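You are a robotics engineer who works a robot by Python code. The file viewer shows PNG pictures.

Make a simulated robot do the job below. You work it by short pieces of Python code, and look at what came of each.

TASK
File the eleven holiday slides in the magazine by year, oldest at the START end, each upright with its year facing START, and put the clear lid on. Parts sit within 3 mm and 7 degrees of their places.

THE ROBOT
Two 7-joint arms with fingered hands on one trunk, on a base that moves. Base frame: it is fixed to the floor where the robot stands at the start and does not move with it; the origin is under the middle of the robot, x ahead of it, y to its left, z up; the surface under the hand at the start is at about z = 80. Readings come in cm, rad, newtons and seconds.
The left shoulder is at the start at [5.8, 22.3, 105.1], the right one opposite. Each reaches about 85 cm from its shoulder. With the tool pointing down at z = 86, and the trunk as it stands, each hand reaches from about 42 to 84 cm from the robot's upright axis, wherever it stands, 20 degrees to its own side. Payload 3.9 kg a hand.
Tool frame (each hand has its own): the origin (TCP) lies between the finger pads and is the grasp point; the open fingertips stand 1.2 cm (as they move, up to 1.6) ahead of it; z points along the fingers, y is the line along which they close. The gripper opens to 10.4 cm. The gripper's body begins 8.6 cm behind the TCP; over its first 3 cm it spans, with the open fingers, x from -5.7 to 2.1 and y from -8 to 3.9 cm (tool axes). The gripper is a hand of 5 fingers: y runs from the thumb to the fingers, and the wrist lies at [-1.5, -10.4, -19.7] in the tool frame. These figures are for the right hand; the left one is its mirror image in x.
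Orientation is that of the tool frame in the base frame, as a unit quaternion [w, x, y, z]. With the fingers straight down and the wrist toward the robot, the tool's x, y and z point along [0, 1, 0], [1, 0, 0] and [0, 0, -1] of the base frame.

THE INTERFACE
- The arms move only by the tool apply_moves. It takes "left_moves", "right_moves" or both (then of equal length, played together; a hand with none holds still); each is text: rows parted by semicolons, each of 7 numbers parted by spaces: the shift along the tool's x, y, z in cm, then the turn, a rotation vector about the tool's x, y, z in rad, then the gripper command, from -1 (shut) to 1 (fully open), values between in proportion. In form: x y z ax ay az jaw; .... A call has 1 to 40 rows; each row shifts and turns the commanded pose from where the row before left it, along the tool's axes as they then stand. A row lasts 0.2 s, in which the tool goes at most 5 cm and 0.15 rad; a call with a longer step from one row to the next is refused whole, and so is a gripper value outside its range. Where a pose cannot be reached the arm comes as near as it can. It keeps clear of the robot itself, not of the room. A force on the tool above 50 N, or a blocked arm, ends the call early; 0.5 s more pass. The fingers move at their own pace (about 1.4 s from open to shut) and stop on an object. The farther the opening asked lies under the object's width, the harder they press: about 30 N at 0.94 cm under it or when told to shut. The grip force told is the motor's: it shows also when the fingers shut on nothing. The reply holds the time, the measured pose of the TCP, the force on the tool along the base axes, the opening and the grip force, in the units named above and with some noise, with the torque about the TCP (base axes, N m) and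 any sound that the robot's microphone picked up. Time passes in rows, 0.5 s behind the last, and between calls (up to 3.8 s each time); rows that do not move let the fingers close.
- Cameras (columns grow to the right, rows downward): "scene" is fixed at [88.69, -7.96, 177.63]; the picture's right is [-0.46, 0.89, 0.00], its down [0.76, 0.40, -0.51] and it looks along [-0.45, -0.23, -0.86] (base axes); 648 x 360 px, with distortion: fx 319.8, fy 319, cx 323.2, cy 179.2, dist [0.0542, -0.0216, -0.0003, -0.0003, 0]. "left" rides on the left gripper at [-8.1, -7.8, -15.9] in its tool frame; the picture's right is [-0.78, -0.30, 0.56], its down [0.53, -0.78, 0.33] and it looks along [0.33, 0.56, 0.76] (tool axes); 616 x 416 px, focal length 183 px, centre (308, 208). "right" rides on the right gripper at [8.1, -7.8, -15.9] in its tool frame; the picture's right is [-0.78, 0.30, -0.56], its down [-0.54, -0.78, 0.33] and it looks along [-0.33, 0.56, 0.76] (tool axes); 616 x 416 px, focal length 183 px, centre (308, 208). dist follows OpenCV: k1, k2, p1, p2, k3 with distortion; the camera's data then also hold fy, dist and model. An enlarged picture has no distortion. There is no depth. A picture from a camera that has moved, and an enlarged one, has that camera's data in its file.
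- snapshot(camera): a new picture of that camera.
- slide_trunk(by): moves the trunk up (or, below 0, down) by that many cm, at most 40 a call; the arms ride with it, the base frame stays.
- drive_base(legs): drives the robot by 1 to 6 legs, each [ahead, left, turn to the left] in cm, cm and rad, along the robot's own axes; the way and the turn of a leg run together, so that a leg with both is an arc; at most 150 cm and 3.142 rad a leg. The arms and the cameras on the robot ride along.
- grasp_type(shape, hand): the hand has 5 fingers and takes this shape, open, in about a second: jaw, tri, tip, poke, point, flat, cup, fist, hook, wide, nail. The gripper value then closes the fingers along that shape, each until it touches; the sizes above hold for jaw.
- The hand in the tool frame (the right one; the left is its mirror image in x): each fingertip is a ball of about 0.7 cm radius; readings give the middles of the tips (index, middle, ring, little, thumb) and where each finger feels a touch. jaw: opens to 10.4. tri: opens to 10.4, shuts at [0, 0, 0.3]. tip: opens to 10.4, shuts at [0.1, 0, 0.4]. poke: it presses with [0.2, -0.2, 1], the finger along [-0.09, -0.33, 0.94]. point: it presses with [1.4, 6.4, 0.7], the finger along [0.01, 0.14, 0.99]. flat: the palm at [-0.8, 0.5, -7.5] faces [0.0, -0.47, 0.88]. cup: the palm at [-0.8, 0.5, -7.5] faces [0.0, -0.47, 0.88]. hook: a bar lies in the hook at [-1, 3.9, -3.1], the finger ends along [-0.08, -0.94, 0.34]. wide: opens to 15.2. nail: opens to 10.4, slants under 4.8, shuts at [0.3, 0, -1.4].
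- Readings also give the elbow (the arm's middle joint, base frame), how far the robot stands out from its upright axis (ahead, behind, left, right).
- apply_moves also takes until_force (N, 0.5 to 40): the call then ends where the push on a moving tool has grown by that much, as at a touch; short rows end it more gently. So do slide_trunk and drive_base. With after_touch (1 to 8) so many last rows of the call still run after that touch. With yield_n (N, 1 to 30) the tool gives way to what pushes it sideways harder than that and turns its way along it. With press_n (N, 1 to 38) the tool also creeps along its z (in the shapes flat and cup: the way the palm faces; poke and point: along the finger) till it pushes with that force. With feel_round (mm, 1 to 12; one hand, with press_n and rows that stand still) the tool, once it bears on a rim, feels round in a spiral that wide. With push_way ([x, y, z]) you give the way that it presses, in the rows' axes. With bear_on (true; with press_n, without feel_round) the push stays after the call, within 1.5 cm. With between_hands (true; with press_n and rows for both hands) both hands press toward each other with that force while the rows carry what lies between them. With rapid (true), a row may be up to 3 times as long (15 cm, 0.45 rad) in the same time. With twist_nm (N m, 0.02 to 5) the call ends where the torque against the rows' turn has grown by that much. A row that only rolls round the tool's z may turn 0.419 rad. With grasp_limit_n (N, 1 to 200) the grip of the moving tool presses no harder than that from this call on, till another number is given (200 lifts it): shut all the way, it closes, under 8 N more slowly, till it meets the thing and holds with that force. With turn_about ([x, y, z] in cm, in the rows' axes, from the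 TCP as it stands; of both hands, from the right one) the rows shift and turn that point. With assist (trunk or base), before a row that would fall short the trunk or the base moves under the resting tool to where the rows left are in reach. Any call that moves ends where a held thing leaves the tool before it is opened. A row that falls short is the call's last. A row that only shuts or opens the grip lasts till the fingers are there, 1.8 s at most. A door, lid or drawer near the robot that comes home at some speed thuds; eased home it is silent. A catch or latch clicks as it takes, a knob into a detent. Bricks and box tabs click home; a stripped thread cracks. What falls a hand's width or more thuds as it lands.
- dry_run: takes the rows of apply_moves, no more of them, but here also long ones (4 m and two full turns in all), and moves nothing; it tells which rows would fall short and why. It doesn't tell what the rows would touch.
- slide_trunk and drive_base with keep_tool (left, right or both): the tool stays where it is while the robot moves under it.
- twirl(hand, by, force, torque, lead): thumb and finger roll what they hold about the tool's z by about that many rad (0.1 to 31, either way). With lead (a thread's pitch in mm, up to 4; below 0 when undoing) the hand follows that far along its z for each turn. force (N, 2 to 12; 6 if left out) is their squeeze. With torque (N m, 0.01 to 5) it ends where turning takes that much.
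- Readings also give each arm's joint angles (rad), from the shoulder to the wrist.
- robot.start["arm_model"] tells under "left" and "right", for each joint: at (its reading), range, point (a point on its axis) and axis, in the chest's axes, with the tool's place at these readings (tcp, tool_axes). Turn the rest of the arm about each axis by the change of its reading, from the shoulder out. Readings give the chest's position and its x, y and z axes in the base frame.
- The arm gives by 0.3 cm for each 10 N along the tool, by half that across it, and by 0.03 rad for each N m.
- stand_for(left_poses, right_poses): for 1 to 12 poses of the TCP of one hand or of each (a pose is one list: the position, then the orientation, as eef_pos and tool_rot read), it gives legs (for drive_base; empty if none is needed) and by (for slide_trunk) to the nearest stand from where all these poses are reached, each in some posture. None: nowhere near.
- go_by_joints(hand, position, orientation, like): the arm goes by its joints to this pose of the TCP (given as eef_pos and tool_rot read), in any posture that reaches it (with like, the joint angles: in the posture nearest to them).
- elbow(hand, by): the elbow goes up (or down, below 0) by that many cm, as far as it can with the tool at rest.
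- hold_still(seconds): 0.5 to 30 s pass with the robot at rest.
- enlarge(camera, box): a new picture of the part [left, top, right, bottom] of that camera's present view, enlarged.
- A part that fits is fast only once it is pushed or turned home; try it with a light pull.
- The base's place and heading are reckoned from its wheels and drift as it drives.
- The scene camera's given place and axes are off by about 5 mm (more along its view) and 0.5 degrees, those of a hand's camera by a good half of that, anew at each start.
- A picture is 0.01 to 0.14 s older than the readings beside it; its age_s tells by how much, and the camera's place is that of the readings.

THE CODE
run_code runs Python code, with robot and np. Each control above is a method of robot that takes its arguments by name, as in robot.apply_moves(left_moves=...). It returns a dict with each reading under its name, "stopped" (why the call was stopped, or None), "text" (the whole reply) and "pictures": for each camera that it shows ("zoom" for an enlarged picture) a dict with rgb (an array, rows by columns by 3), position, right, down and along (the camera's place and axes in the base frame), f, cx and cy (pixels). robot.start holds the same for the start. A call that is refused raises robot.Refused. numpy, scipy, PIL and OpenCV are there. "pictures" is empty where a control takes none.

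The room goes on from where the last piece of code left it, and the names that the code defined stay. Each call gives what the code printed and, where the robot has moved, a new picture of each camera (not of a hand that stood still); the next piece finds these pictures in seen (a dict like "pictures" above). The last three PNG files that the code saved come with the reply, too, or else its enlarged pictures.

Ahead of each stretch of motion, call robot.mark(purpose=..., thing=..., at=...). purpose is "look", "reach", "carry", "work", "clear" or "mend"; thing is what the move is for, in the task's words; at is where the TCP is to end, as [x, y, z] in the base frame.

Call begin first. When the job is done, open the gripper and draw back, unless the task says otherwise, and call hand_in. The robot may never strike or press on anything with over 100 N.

Request:
begin()

```text
The code runs in /workdir/runs/start0.
clock: 0.0
left_eef_pos: [49.9, -5.57, 101.01]
left_tool_rot: [0.0, 0.707, 0.708, 0.002]
left_wrist_force: [-0.3, 0.0, -0.1]
left_torque: [0.01, -0.01, 0.0]
left_gripper_width: 10.35
left_grasp_force: 0.0
left_shape: jaw
left_fingertips: [[-0.63, 5.77, 0.3], [1.12, 5.92, 0.44], [2.87, 6.02, 0.09], [4.21, 5.62, -1.84], [-0.11, -5.84, 0.13]]
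left_joint angles: [1.74, 0.07, -1.089, 1.632, 0.909, -1.951, 1.271]
left_elbow: [38.73, 22.92, 106.4]
right_eef_pos: [34.97, -49.13, 110.76]
right_tool_rot: [0.0, 0.708, 0.706, 0.001]
right_wrist_force: [0.3, 0.0, -0.2]
right_torque: [-0.02, -0.01, 0.01]
right_gripper_width: 10.36
right_grasp_force: 0.1
right_shape: jaw
right_fingertips: [[0.61, 5.78, 0.37], [-1.1, 5.85, 0.42], [-2.85, 5.95, -0.01], [-4.32, 5.75, -1.94], [-0.05, -5.91, 0.17]]
right_joint angles: [0.459, 1.587, 0.593, 1.784, 1.637, -1.812, 0.229]
right_elbow: [6.76, -55.1, 107.01]
trunk travel left (down, up): [-17.5, 21.6]
robot x, y, heading: [0.02, 0.25, 0.002]
stands out: [57.4, 43.0, 29.0, 61.0]
chest position: [0.79, -0.3, 105.88]
chest axes: [[0.9877, 0.0003, -0.1563], [0.0, 1.0, 0.0022], [0.1563, -0.0022, 0.9877]]
at 0 s; pictures: scene, right, left
```

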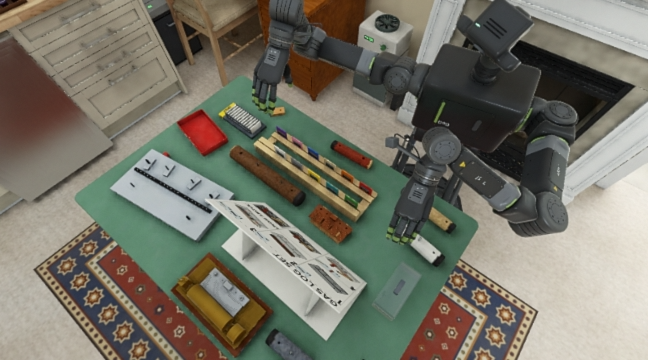

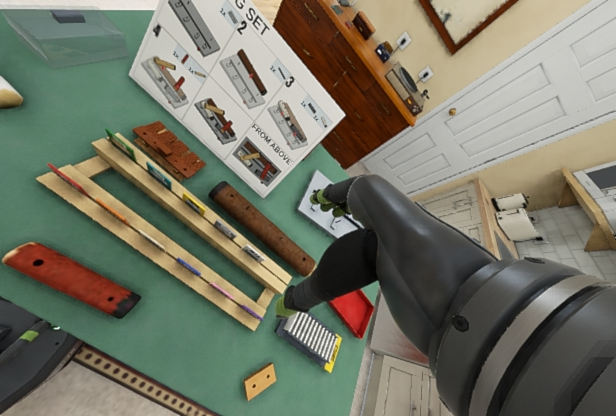

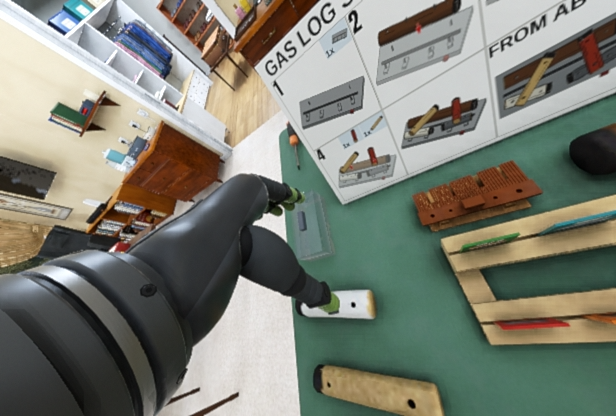

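```python
import numpy as np, cv2, json
from PIL import Image
print(robot.start.keys())
for k,v in robot.start['pictures'].items():
    print(k,{a:(b if a!='rgb' else b.shape) for a,b in v.items()})
print(robot.start['arm_model'])
def save(p,name):
    Image.fromarray(p['rgb'] if isinstance(p,dict) else p).save(name)
r=robot.enlarge(camera='scene',box=[200,80,400,230])
print(r['text'])
z=r['pictures']['zoom']; print({a:(b if a!='rgb' else b.shape) for a,b in z.items()})
save(z,'a.png')
r=robot.enlarge(camera='scene',box=[210,90,290,150]); save(r['pictures']['zoom'],'b.png')
r=robot.enlarge(camera='right',box=[255,290,365,390]); save(r['pictures']['zoom'],'c.png')
```

```text
dict_keys(['stopped', 'text', 'clock', 'left_eef_pos', 'left_tool_rot', 'left_wrist_force', 'left_torque', 'left_gripper_width', 'left_grasp_force', 'left_shape', 'left_fingertips', 'left_joint angles', 'left_elbow', 'right_eef_pos', 'right_tool_rot', 'right_wrist_force', 'right_torque', 'right_gripper_width', 'right_grasp_force', 'right_shape', 'right_fingertips', 'right_joint angles', 'right_elbow', 'trunk travel left (down, up)', 'robot x, y, heading', 'stands out', 'chest position', 'chest axes', 'pictures', 'arm_model'])
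scene {'position': array([ 88.69,  -7.96, 177.63]), 'right': array([-0.4616,  0.8871,  0.    ]), 'down': array([ 0.7643,  0.3977, -0.5076]), 'along': array([-0.4502, -0.2343, -0.8616]), 'f': 319.8, 'cx': 323.2, 'cy': 179.2, 'fy': 319.0, 'dist': array([ 0.0542, -0.0216, -0.0003, -0.0003,  0.    ]), 'model': 'radial', 'age_s': 0.073, 'rgb': (360, 648, 3)}
right {'position': array([ 27.25, -41.11, 126.73]), 'right': array([ 0.2939, -0.7778,  0.5556]), 'down': array([-0.7775, -0.5327, -0.3343]), 'along': array([ 0.5559, -0.3337, -0.7613]), 'f': 183.2, 'cx': 308.0, 'cy': 208.0, 'age_s': 0.079, 'rgb': (416, 616, 3)}
left {'position': array([ 41.88, -13.85, 116.72]), 'right': array([-0.2935, -0.7752, -0.5592]), 'down': array([-0.777 ,  0.5343, -0.3329]), 'along': array([ 0.557 ,  0.3368, -0.7592]), 'f': 183.2, 'cx': 308.0, 'cy': 208.0, 'age_s': 0.07, 'rgb': (416, 616, 3)}
{'left': {'at': [1.73992, 0.07069, -1.08874, 1.63118, 0.90897, -1.9511, 1.27025], 'range': [[-1.15192, 2.96706], [-0.40143, 2.56563], [-2.56563, 2.56563], [0.03491, 2.51327], [-2.86234, 2.86234], [-2.00713, 2.00713], [-3.00197, 3.00197]], 'point': [[5.1, 15.58, -0.01], [5.11, 22.53, -0.02], [14.79, 23.23, 1.52], [37.35, 23.08, 6.07], [38.62, 14.55, 10.89], [37.16, -3.66, 20.33], [41.08, -3.67, 16.48]], 'axis': [[-0.0003, -1.0, 0.0022], [-0.158, 0.0022, 0.9874], [-0.985, -0.0706, -0.1575], [0.1722, -0.4644, -0.8687], [0.0714, 0.8855, -0.4592], [-0.6692, -0.2989, -0.6803], [-0.7133, 0.0017, 0.7009]], 'slides': [False, False, False, False, False, False, False], 'tcp': [50.4, -5.21, 2.37], 'tool_axes': [[-0.0009, 1.0, -0.0033], [0.989, 0.0014, 0.1479], [0.1479, -0.0032, -0.989]]}, 'right': {'at': [0.45867, 1.58668, 0.59394, 1.78338, 1.63747, -1.8113, 0.22829], 'range': [[-1.15192, 2.96706], [-0.40143, 2.56563], [-2.56563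, 2.56563], [0.03491, 2.51327], [-2.86234, 2.86234], [-2.00713, 2.00713], [-3.00197, 3.00197]], 'point': [[5.09, -15.12, 0.06], [5.09, -22.08, 0.07], [5.02, -31.9, 0.24], [5.86, -54.81, 2.34], [10.84, -54.62, 10.87], [21.01, -50.07, 28.16], [24.93, -50.09, 24.3]], 'axis': [[-0.0003, -1.0, 0.0022], [-0.9011, -0.0006, -0.4335], [-0.0072, -0.9998, 0.0165], [-0.8636, 0.0146, 0.5041], [0.4944, 0.2212, 0.8406], [0.1565, -0.9739, 0.1643], [0.7126, -0.0038, -0.7016]], 'slides': [False, False, False, False, False, False, False], 'tcp': [34.24, -48.65, 10.18], 'tool_axes': [[0.0023, 1.0, -0.0031], [0.9891, -0.0018, 0.1469], [0.1469, -0.0034, -0.9891]]}}
2.40 times; it has an f, cx and cy of its own
{'position': array([ 88.69,  -7.96, 177.63]), 'right': array([-0.4616,  0.8871,  0.    ]), 'down': array([ 0.7643,  0.3977, -0.5076]), 'along': array([-0.4502, -0.2343, -0.8616]), 'f': 767.4, 'cx': 378.7, 'cy': 237.2, 'age_s': 0.073, 'rgb': (359, 648, 3)}
at 0 s; pictures: a.png, b.png, c.png
```

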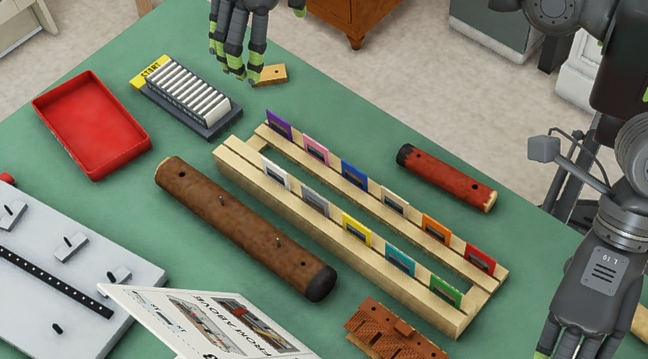

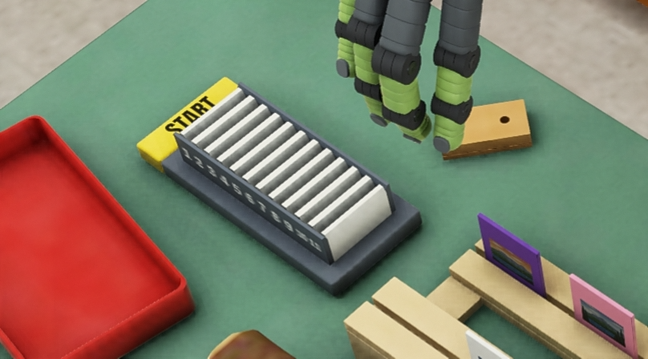

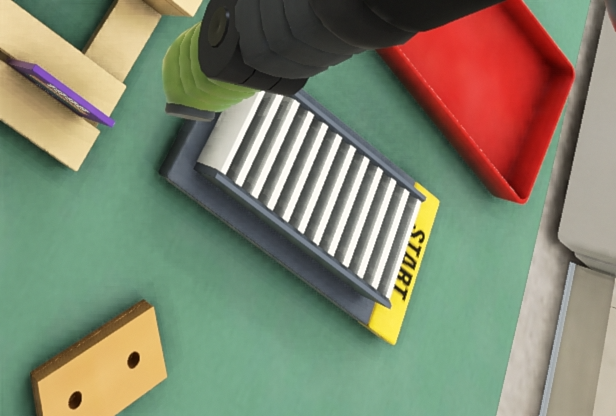

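```python
def zoom(cam,box,name=None):
    z=robot.enlarge(camera=cam,box=box)['pictures']['zoom']
    if name: save(z,name)
    return z
z1=zoom('right',[90,120,210,220],'a.png')
z2=zoom('right',[180,190,290,290],'b.png')
z3=zoom('right',[40,150,280,330],'c.png')
```

```text
at 0 s; pictures: a.png, b.png, c.png
```

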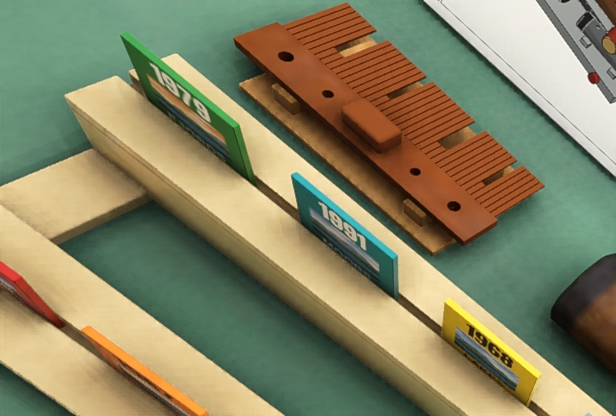

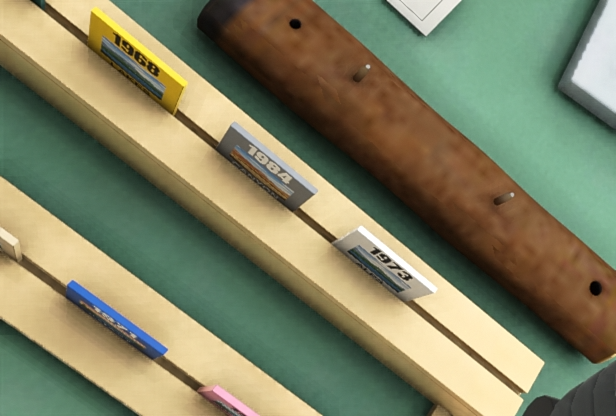

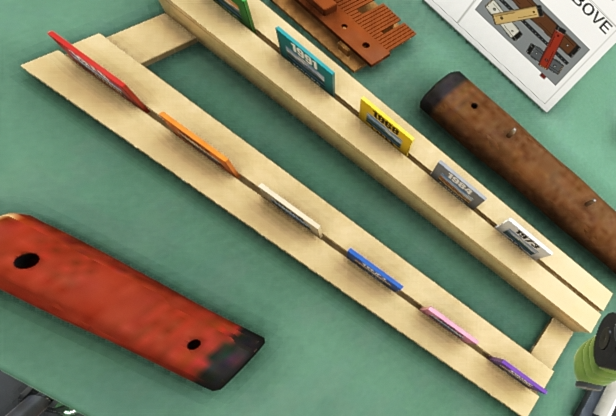

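```python
z4=zoom('left',[440,190,616,350],'a.png')
z5=zoom('left',[270,175,360,275],'b.png')
z6=zoom('scene',[360,255,440,325],'c.png')
```

```text
at 0 s; pictures: a.png, b.png, c.png
```

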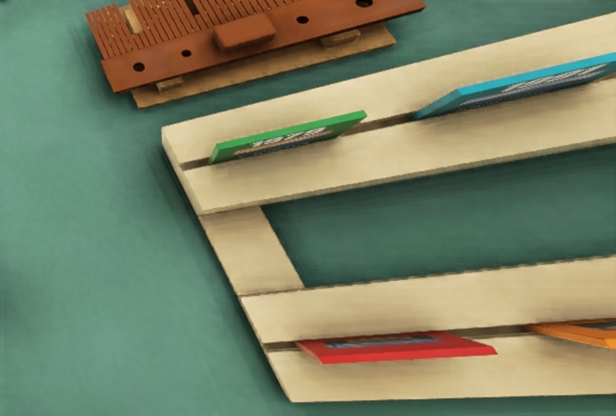

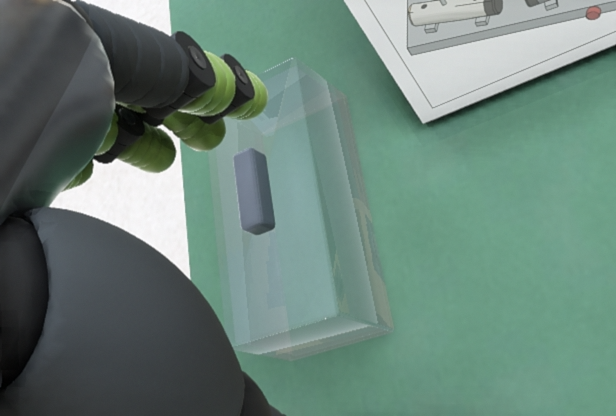

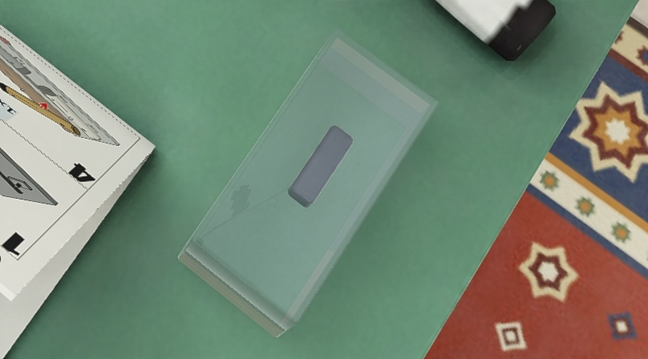

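```python
from scipy.spatial.transform import Rotation as Rot
np.set_printoptions(precision=3,suppress=True,linewidth=160)
def ray(p,u,v):
    d=p['right']*(u-p['cx'])/p['f']+p['down']*(v-p['cy'])/p.get('fy',p['f'])+p['along']
    return np.array(p['position'],float),d/np.linalg.norm(d)
def onz(p,u,v,z):
    o,d=ray(p,u,v); return o+d*(z-o[2])/d[2]
def proj(p,X):
    X=np.atleast_2d(X)-p['position']
    z=X@p['along']
    return np.stack([p['cx']+p['f']*(X@p['right'])/z,p['cy']+p.get('fy',p['f'])*(X@p['down'])/z],1)
def tri(obs):
    A=np.zeros((3,3));b=np.zeros(3);L=[]
    for p,u,v in obs:
        o,d=ray(p,u,v);M=np.eye(3)-np.outer(d,d);A+=M;b+=M@o;L.append((o,M))
    X=np.linalg.solve(A,b)
    return X,[round(float(np.linalg.norm(M@(X-o))),2) for o,M in L]
def grid(p,name,step=50,scale=2):
    im=cv2.resize(np.ascontiguousarray(p['rgb']),None,fx=scale,fy=scale,interpolation=cv2.INTER_CUBIC)
    h,w=p['rgb'].shape[:2]
    for x in range(0,w,step):
        for y in range(0,h,step):
            c=(int((x+.5)*scale),int((y+.5)*scale))
            cv2.drawMarker(im,c,(255,0,255),cv2.MARKER_CROSS,7,1)
    for x in range(0,w,step): cv2.putText(im,str(x),(x*scale+2,12),0,.4,(255,0,255),1)
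    for y in range(step,h,step): cv2.putText(im,str(y),(2,y*scale-3),0,.4,(255,0,255),1)
    Image.fromarray(im).save(name)
sA=zoom('scene',[250,115,330,175]); grid(sA,'a.png')
sB=zoom('scene',[305,160,385,225]); grid(sB,'b.png')
sM=zoom('scene',[210,90,290,150]); grid(sM,'c.png')
for p in (sA,sB,sM): print(p['f'],p['cx'],p['cy'],p['rgb'].shape)
```

```text
1915.0 522.1 384.2 (359, 648, 3)
1766.0 203.7 105.9 (359, 648, 3)
1917.5 759.8 533.5 (359, 648, 3)
at 0 s; pictures: a.png, b.png, c.png
```

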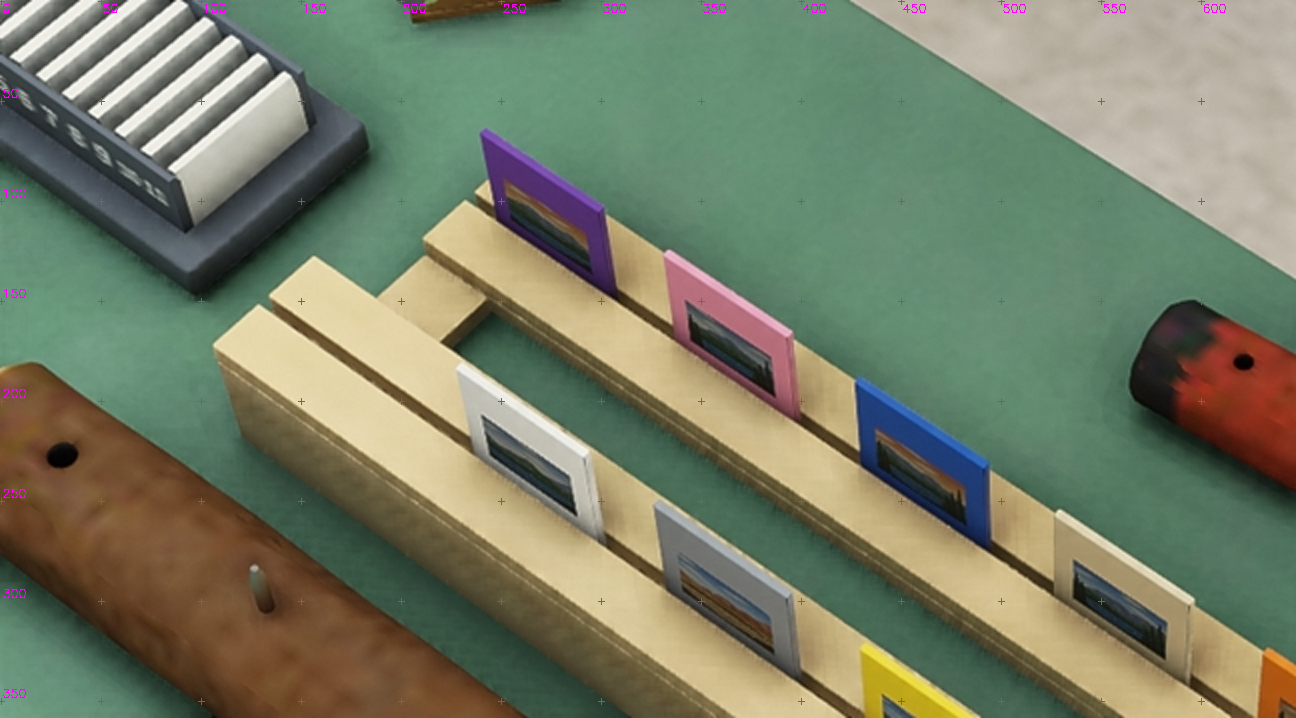

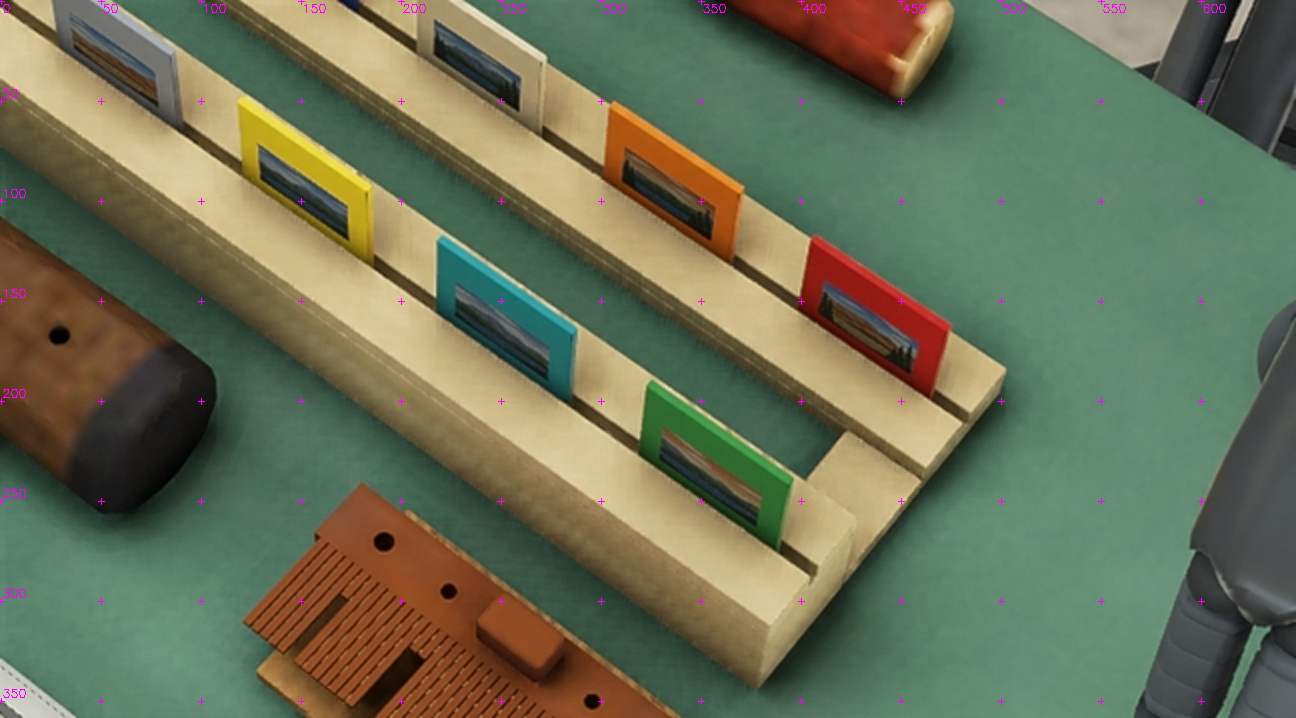

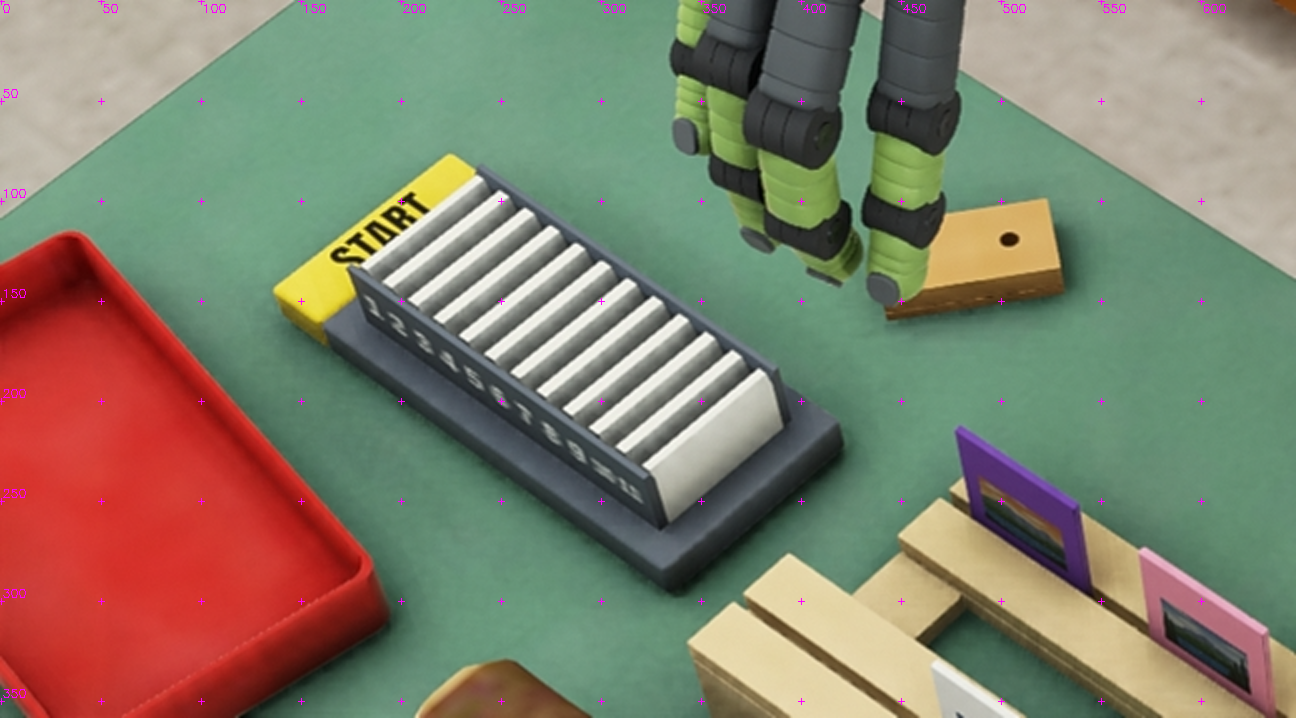

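```python
rA=zoom('right',[165,235,275,335]); grid(rA,'a.png')
rB=zoom('right',[35,120,175,260]); grid(rB,'b.png')
rM=zoom('right',[270,300,350,380]); grid(rM,'c.png')
for p in (rA,rB,rM): print(p['f'],p['cx'],p['cy'],p['rgb'].shape)
```

```text
762.0 674.1 -112.3 (416, 616, 3)
544.3 911.2 261.5 (416, 616, 3)
952.5 297.6 -478.4 (416, 616, 3)
at 0 s; pictures: a.png, b.png, c.png
```

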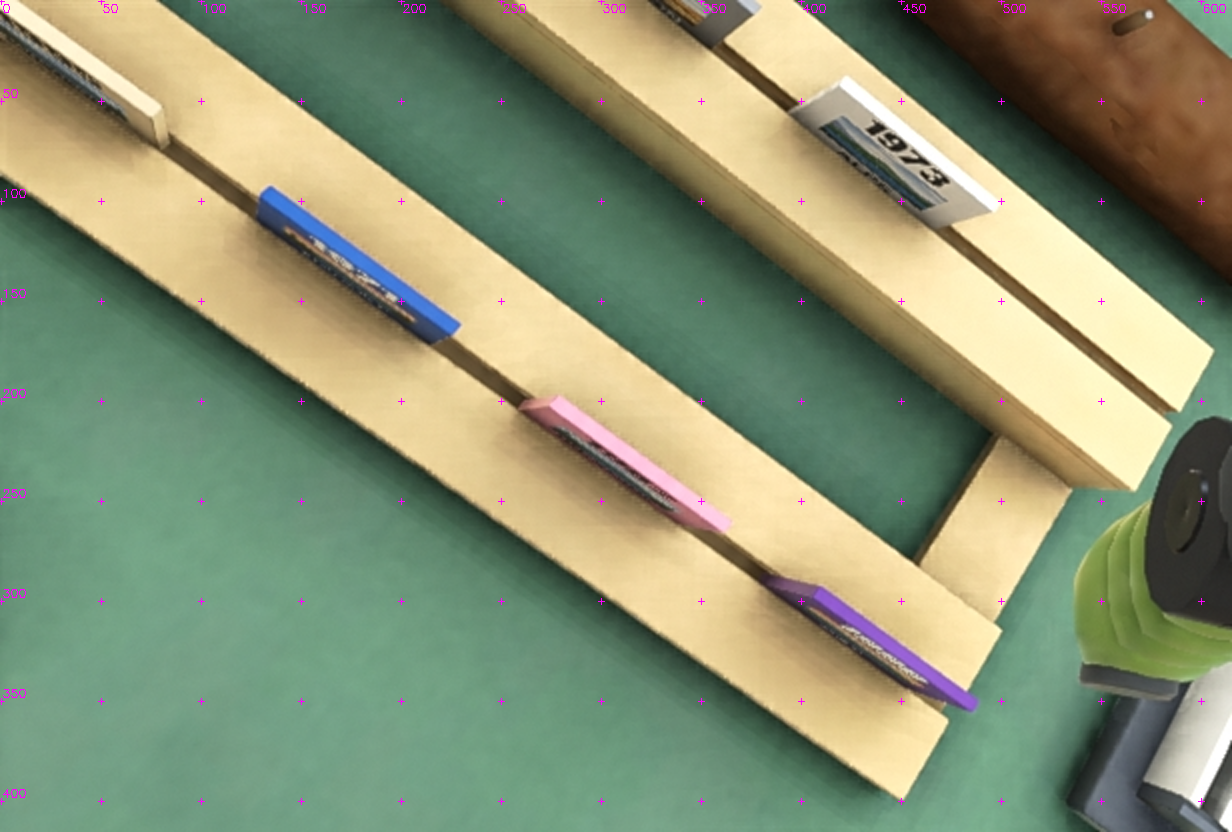

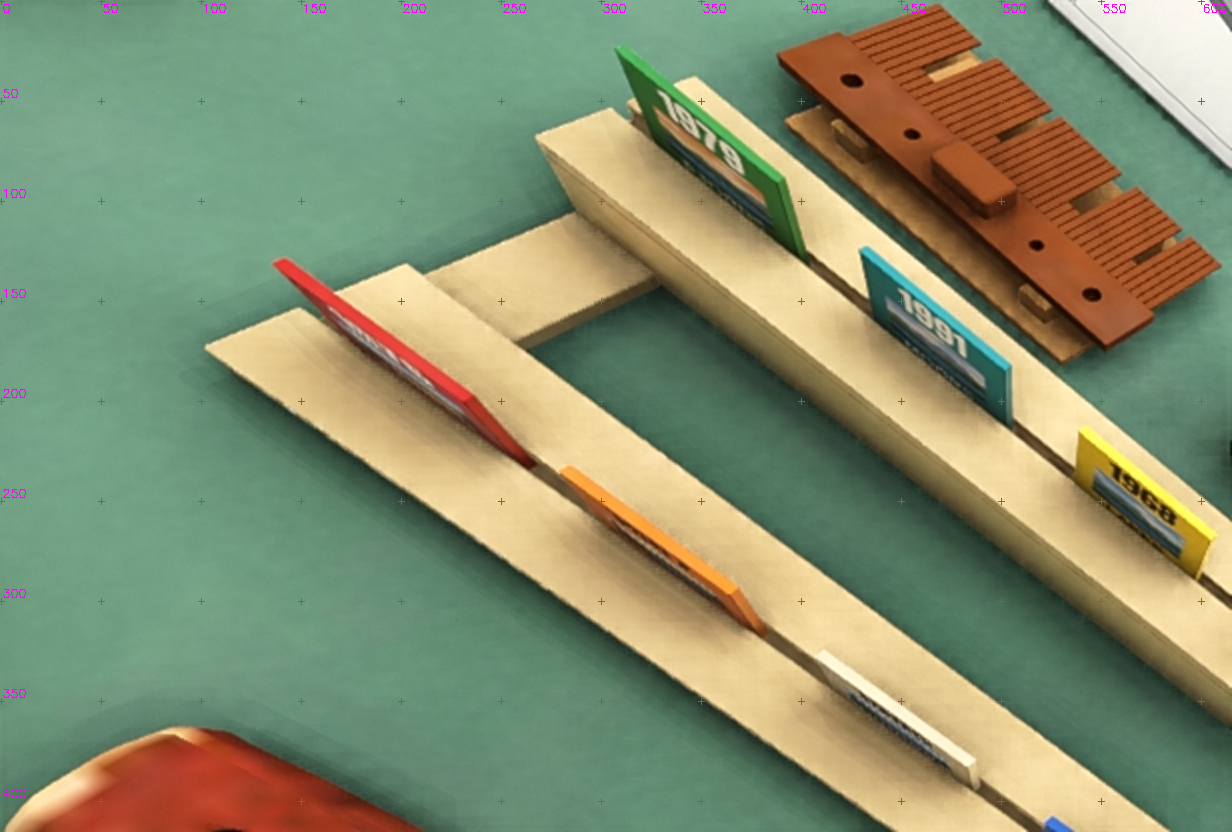

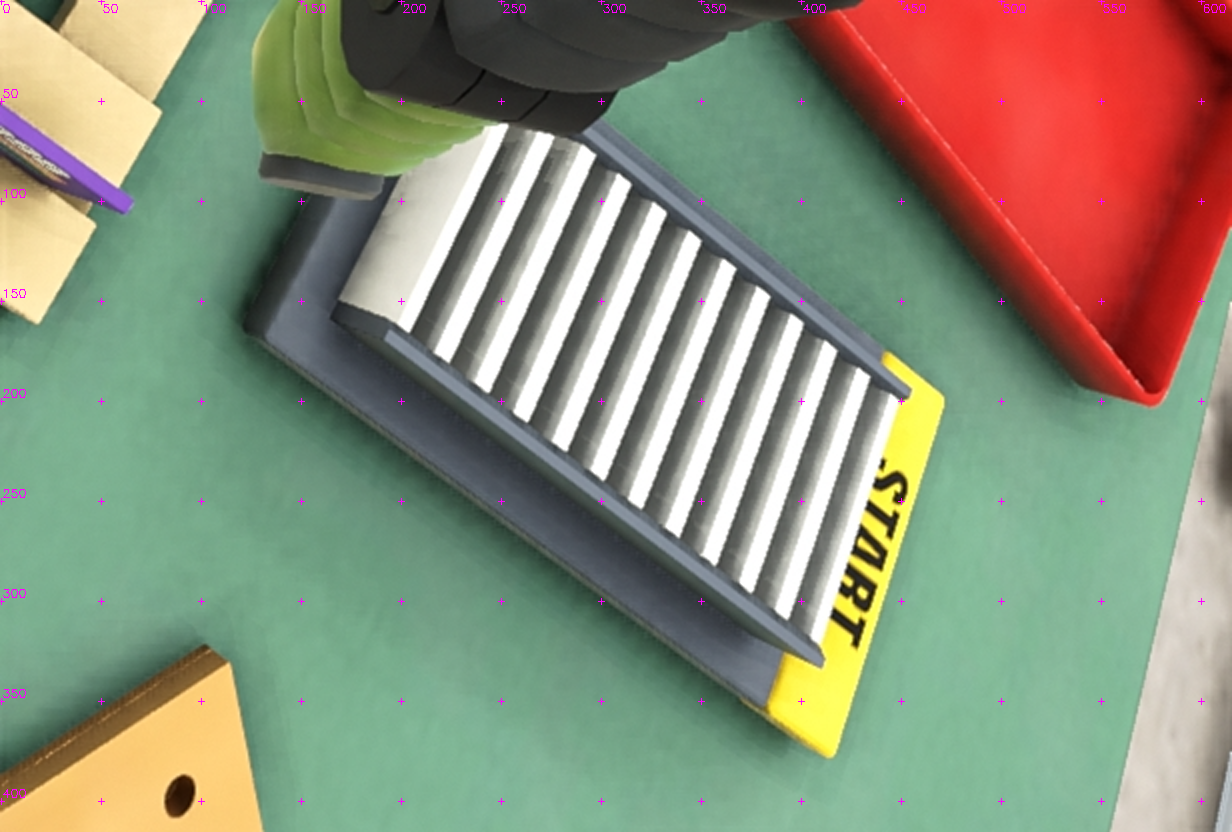

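```python
def D(p,x,y,s=2): return (p,(x+.5)/s-.5,(y+.5)/s-.5)
obs={
'purple':[(D(sA,485,131),D(rA,974,706)),(D(sA,603,208),D(rA,819,590))],
'pink':[(D(sA,668,252),D(rA,727,526)),(D(sA,792,334),D(rA,553,399))],
'blue':[(D(sA,859,380),D(rA,456,329)),(D(sA,988,464),D(rA,267,189))],
'cream':[(D(sA,1059,512),D(rB,972,764)),(D(sA,1192,600),D(rB,820,654))],
'orange':[(D(sB,613,102),D(rB,735,591)),(D(sB,742,188),D(rB,567,470))],
'red':[(D(sB,815,237),D(rB,468,395)),(D(sB,949,326),D(rB,280,262))],
'white':[(D(sA,461,365),D(rA,995,206)),(D(sA,588,450),D(rA,843,79))],
'yellow':[(D(sB,243,98),D(rB,1213,536)),(D(sB,369,182),D(rB,1083,429))],
'teal':[(D(sB,442,237),D(rB,1008,366)),(D(sB,574,327),D(rB,864,249))],
'green':[(D(sB,652,381),D(rB,781,178)),(D(sB,790,477),D(rB,618,48))],
}
for k,(a,b) in obs.items():
    A,ea=tri(a);B,eb=tri(b)
    print(k,A,B,'mid',(A+B)/2,'len %.2f'%np.linalg.norm(A-B),'ang %.1f'%np.degrees(np.arctan2(*(B-A)[[1,0]])),ea,eb)
mag={'wall near START end':(D(sM,480,168),D(rM,820,660)),
'wall near far end':(D(sM,775,368),D(rM,388,336)),
'wall far START end':(D(sM,352,268),D(rM,908,395)),
'yellow near':(D(sM,451,153),D(rM,833,757)),
'yellow far':(D(sM,274,291),D(rM,945,400)),
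'base near end':(D(sM,841,420),D(rM,262,337)),
'rack front corner':(D(sA,423,238),D(rA,1001,631)),
'rack back corner':(D(sA,213,345),D(rA,1214,350)),
'rack back corner2':(D(sA,315,256),D(rA,1133,490)),
'rack front corner3':(D(sB,1006,369),D(rB,205,347)),
}
for k,a in mag.items(): print(k,*tri(a))
```

```text
purple [ 27.638 -59.223  84.591] [ 28.735 -54.201  84.909] mid [ 28.187 -56.712  84.75 ] len 5.15 ang 77.7 [0.22, 0.22] [0.25, 0.25]
pink [ 29.279 -51.503  84.943] [ 30.34  -46.505  85.176] mid [ 29.81  -49.004  85.059] len 5.12 ang 78.0 [0.3, 0.3] [0.33, 0.33]
blue [ 30.892 -43.882  85.202] [ 31.94 -38.97  85.48] mid [ 31.416 -41.426  85.341] len 5.03 ang 78.0 [0.35, 0.35] [0.35, 0.35]
cream [ 32.455 -36.341  85.473] [ 33.47  -31.489  85.684] mid [ 32.963 -33.915  85.578] len 4.96 ang 78.2 [0.37, 0.37] [0.41, 0.41]
orange [ 34.021 -28.864  85.759] [ 35.003 -24.048  85.833] mid [ 34.512 -26.456  85.796] len 4.92 ang 78.5 [0.39, 0.39] [0.4, 0.4]
red [ 35.613 -21.362  85.977] [ 36.542 -16.606  85.985] mid [ 36.077 -18.984  85.981] len 4.85 ang 79.0 [0.41, 0.41] [0.42, 0.42]
white [ 37.789 -53.188  88.311] [ 38.796 -48.22   88.604] mid [ 38.292 -50.704  88.457] len 5.08 ang 78.5 [0.23, 0.23] [0.28, 0.28]
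yellow [ 40.886 -38.011  88.752] [ 41.822 -33.229  89.012] mid [ 41.354 -35.62   88.882] len 4.88 ang 78.9 [0.32, 0.32] [0.36, 0.36]
teal [ 42.437 -30.517  88.935] [ 43.364 -25.767  89.074] mid [ 42.901 -28.142  89.004] len 4.84 ang 79.0 [0.35, 0.35] [0.39, 0.39]
green [ 43.945 -23.062  89.135] [ 44.861 -18.309  89.197] mid [ 44.403 -20.686  89.166] len 4.84 ang 79.1 [0.36, 0.36] [0.42, 0.42]
wall near START end [ 24.128 -80.696  82.55 ] [0.01, 0.01]
wall near far end [ 27.109 -66.841  82.835] [0.16, 0.16]
wall far START end [ 29.802 -81.742  82.748] [0.03, 0.03]
yellow near [ 22.214 -84.022  79.905] [0.0, 0.0]
yellow far [ 30.178 -85.537  80.076] [0.04, 0.04]
base near end [ 26.266 -65.293  80.218] [0.2, 0.2]
rack front corner [ 29.561 -60.971  80.382] [0.23, 0.23]
rack back corner [ 38.132 -62.596  83.879] [0.16, 0.16]
rack back corner2 [ 33.757 -61.74   83.748] [0.2, 0.2]
rack front corner3 [ 34.71  -14.859  81.774] [0.45, 0.45]
at 0 s; pictures: none, as the robot has not moved
```

```python
sF=zoom('scene',[0,0,648,360]); grid(sF,'a.png')
sR=zoom('scene',[250,0,500,200]); grid(sR,'b.png')
sR2=zoom('scene',[360,60,640,280]); grid(sR2,'c.png')
for p in (sF,sR,sR2): print(p['f'],p['cx'],p['cy'],p['rgb'].shape)
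```

```text
323.1 322.9 178.7 (359, 648, 3)
581.5 231.7 321.3 (359, 648, 3)
524.6 115.6 194.4 (359, 648, 3)
at 0 s; pictures: a.png, b.png, c.png
```

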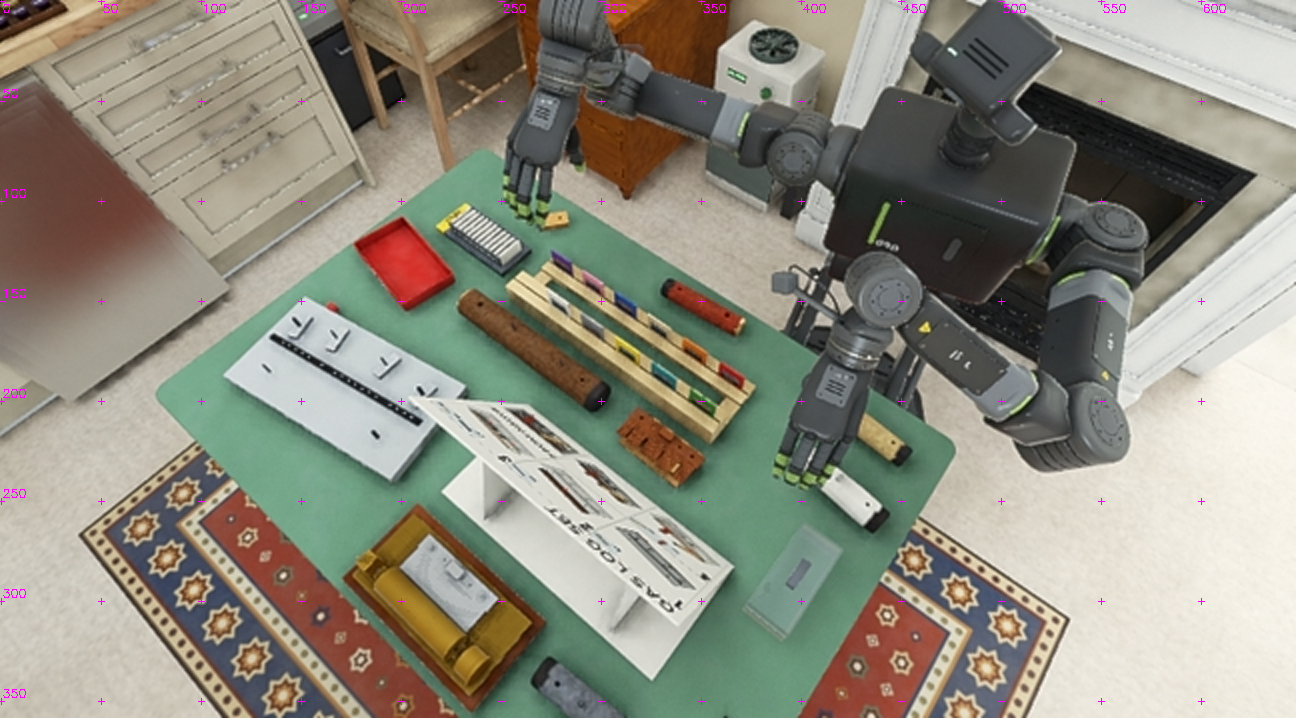

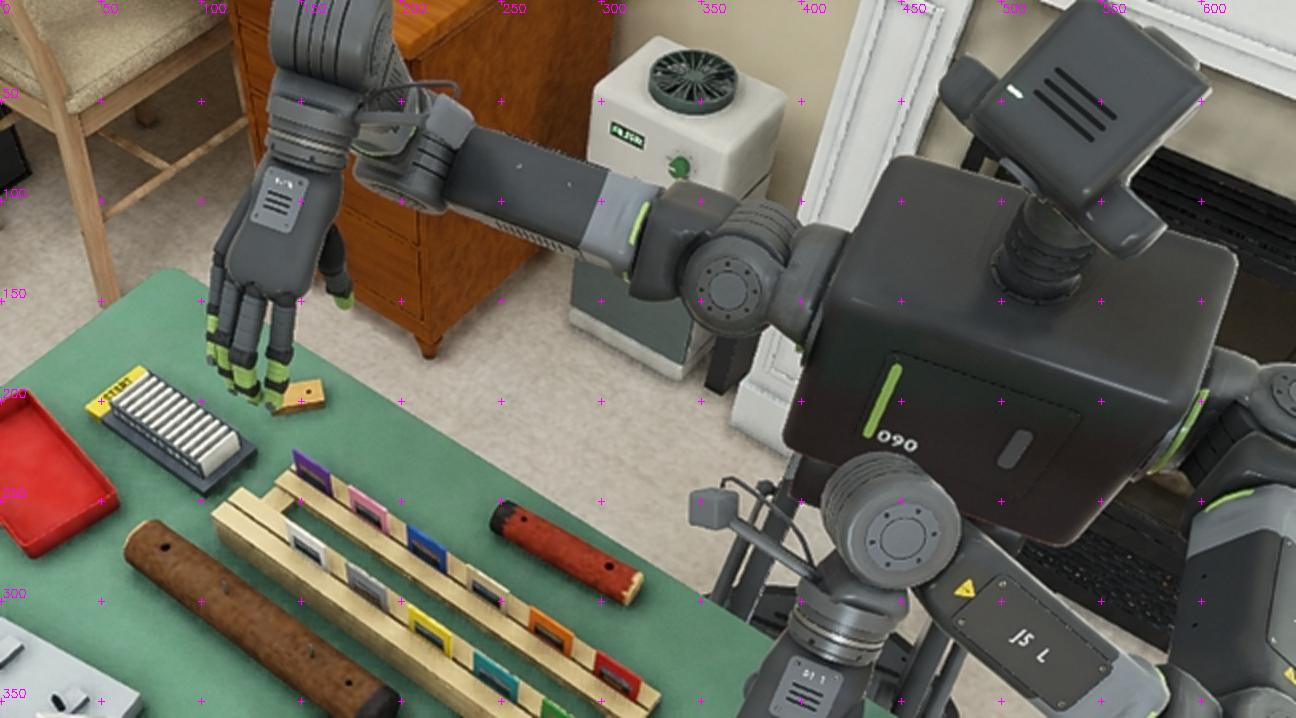

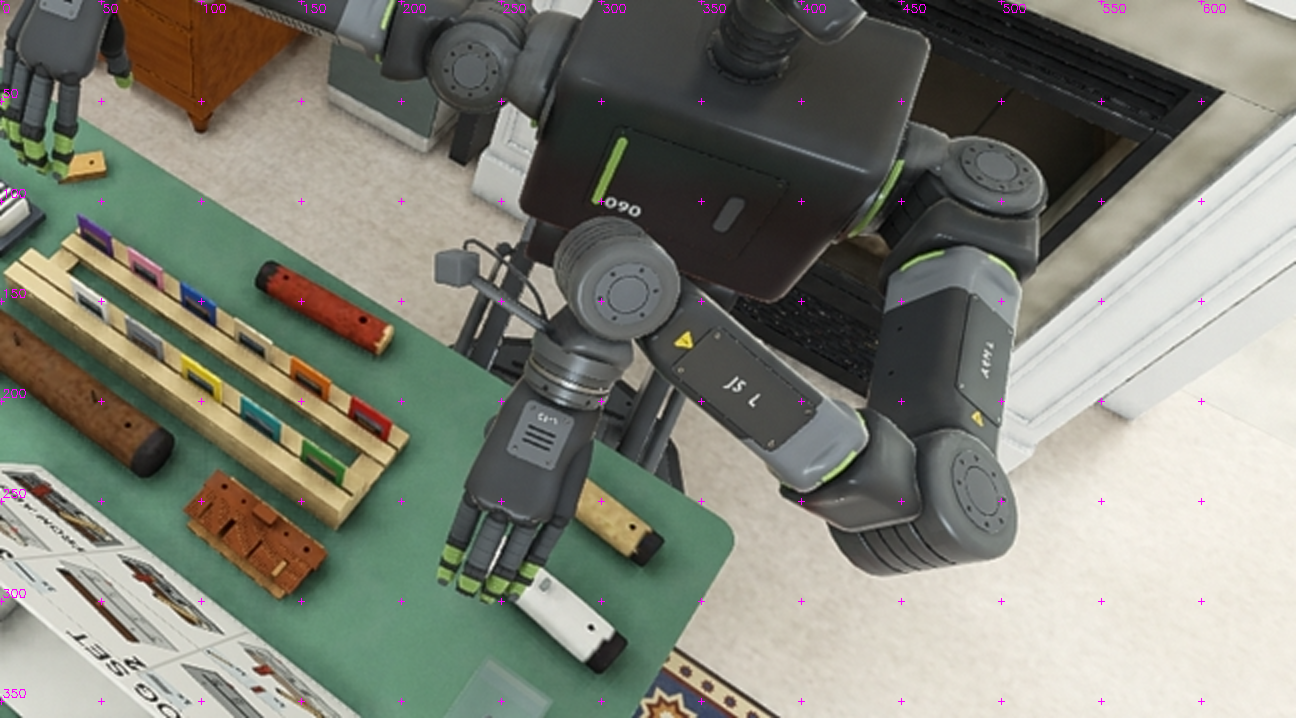

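```python
for n,a,z in [('dresser foot',D(sR,430,357),0),('dresser back',D(sR,560,235),6),('cleaner front L',D(sR,570,322),0),('cleaner front R',D(sR,680,380),0),('dark leg',D(sR,718,396),0),('fireplace L foot',D(sR,730,425),0),('fireplace L foot b',D(sR,790,462),0),('fireplace R foot',D(sR2,1008,472),0),('fire R wall',D(sR2,1135,420),0),('chair leg',D(sF,447,170),0),
 ('table corner R',D(sF,483,145),79.3),('table corner L',D(sF,960,447),79.3),('table far R',D(sF,152,393),79.3),('table edge L',D(sF,798,715),79.3),('edge mid',D(sR,500,462),79.3),
 ('sign top R',D(sF,408,397),105),('sign top L',D(sF,678,626),105),('sign foot L',D(sF,734,568),79.5),('sign foot R',D(sF,528,404),79.5),
 ('lid knob',D(sF,799,571),86),('kitchen',D(sF,375,185),0)]:
    print(n,onz(*a,z))
print(robot.stand_for.__doc__)
print(robot.dry_run.__doc__)
print([m for m in dir(robot) if not m.startswith('_')])
```

```text
dresser foot [-61.944 -94.274   0.   ]
dresser back [-101.285  -83.432    6.   ]
cleaner front L [-84.478 -72.756   0.   ]
cleaner front R [-79.927 -45.884   0.   ]
dark leg [-79.441 -37.413   0.   ]
fireplace L foot [-73.351 -32.506   0.   ]
fireplace L foot b [-69.893 -18.74   -0.   ]
fireplace R foot [-55.424  81.368   0.   ]
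fire R wall [-78.562 101.7     0.   ]
chair leg [ -43.182 -163.085    0.   ]
table corner R [  5.796 -91.441  79.3  ]
table corner L [28.642 18.552 79.3  ]
table far R [  82.542 -106.522   79.3  ]
table edge L [76.964  8.719 79.3  ]
edge mid [ 15.367 -41.722  79.3  ]
sign top R [ 69.666 -51.7   105.   ]
sign top L [ 78.14   -9.706 105.   ]
sign foot L [63.423 -6.488 79.5  ]
sign foot R [ 54.679 -48.218  79.5  ]
lid knob [61.332  1.522 86.   ]
kitchen [ -24.112 -182.498    0.   ]
None
None
['Refused', 'start']
at 0 s; pictures: none, as the robot has not moved
```

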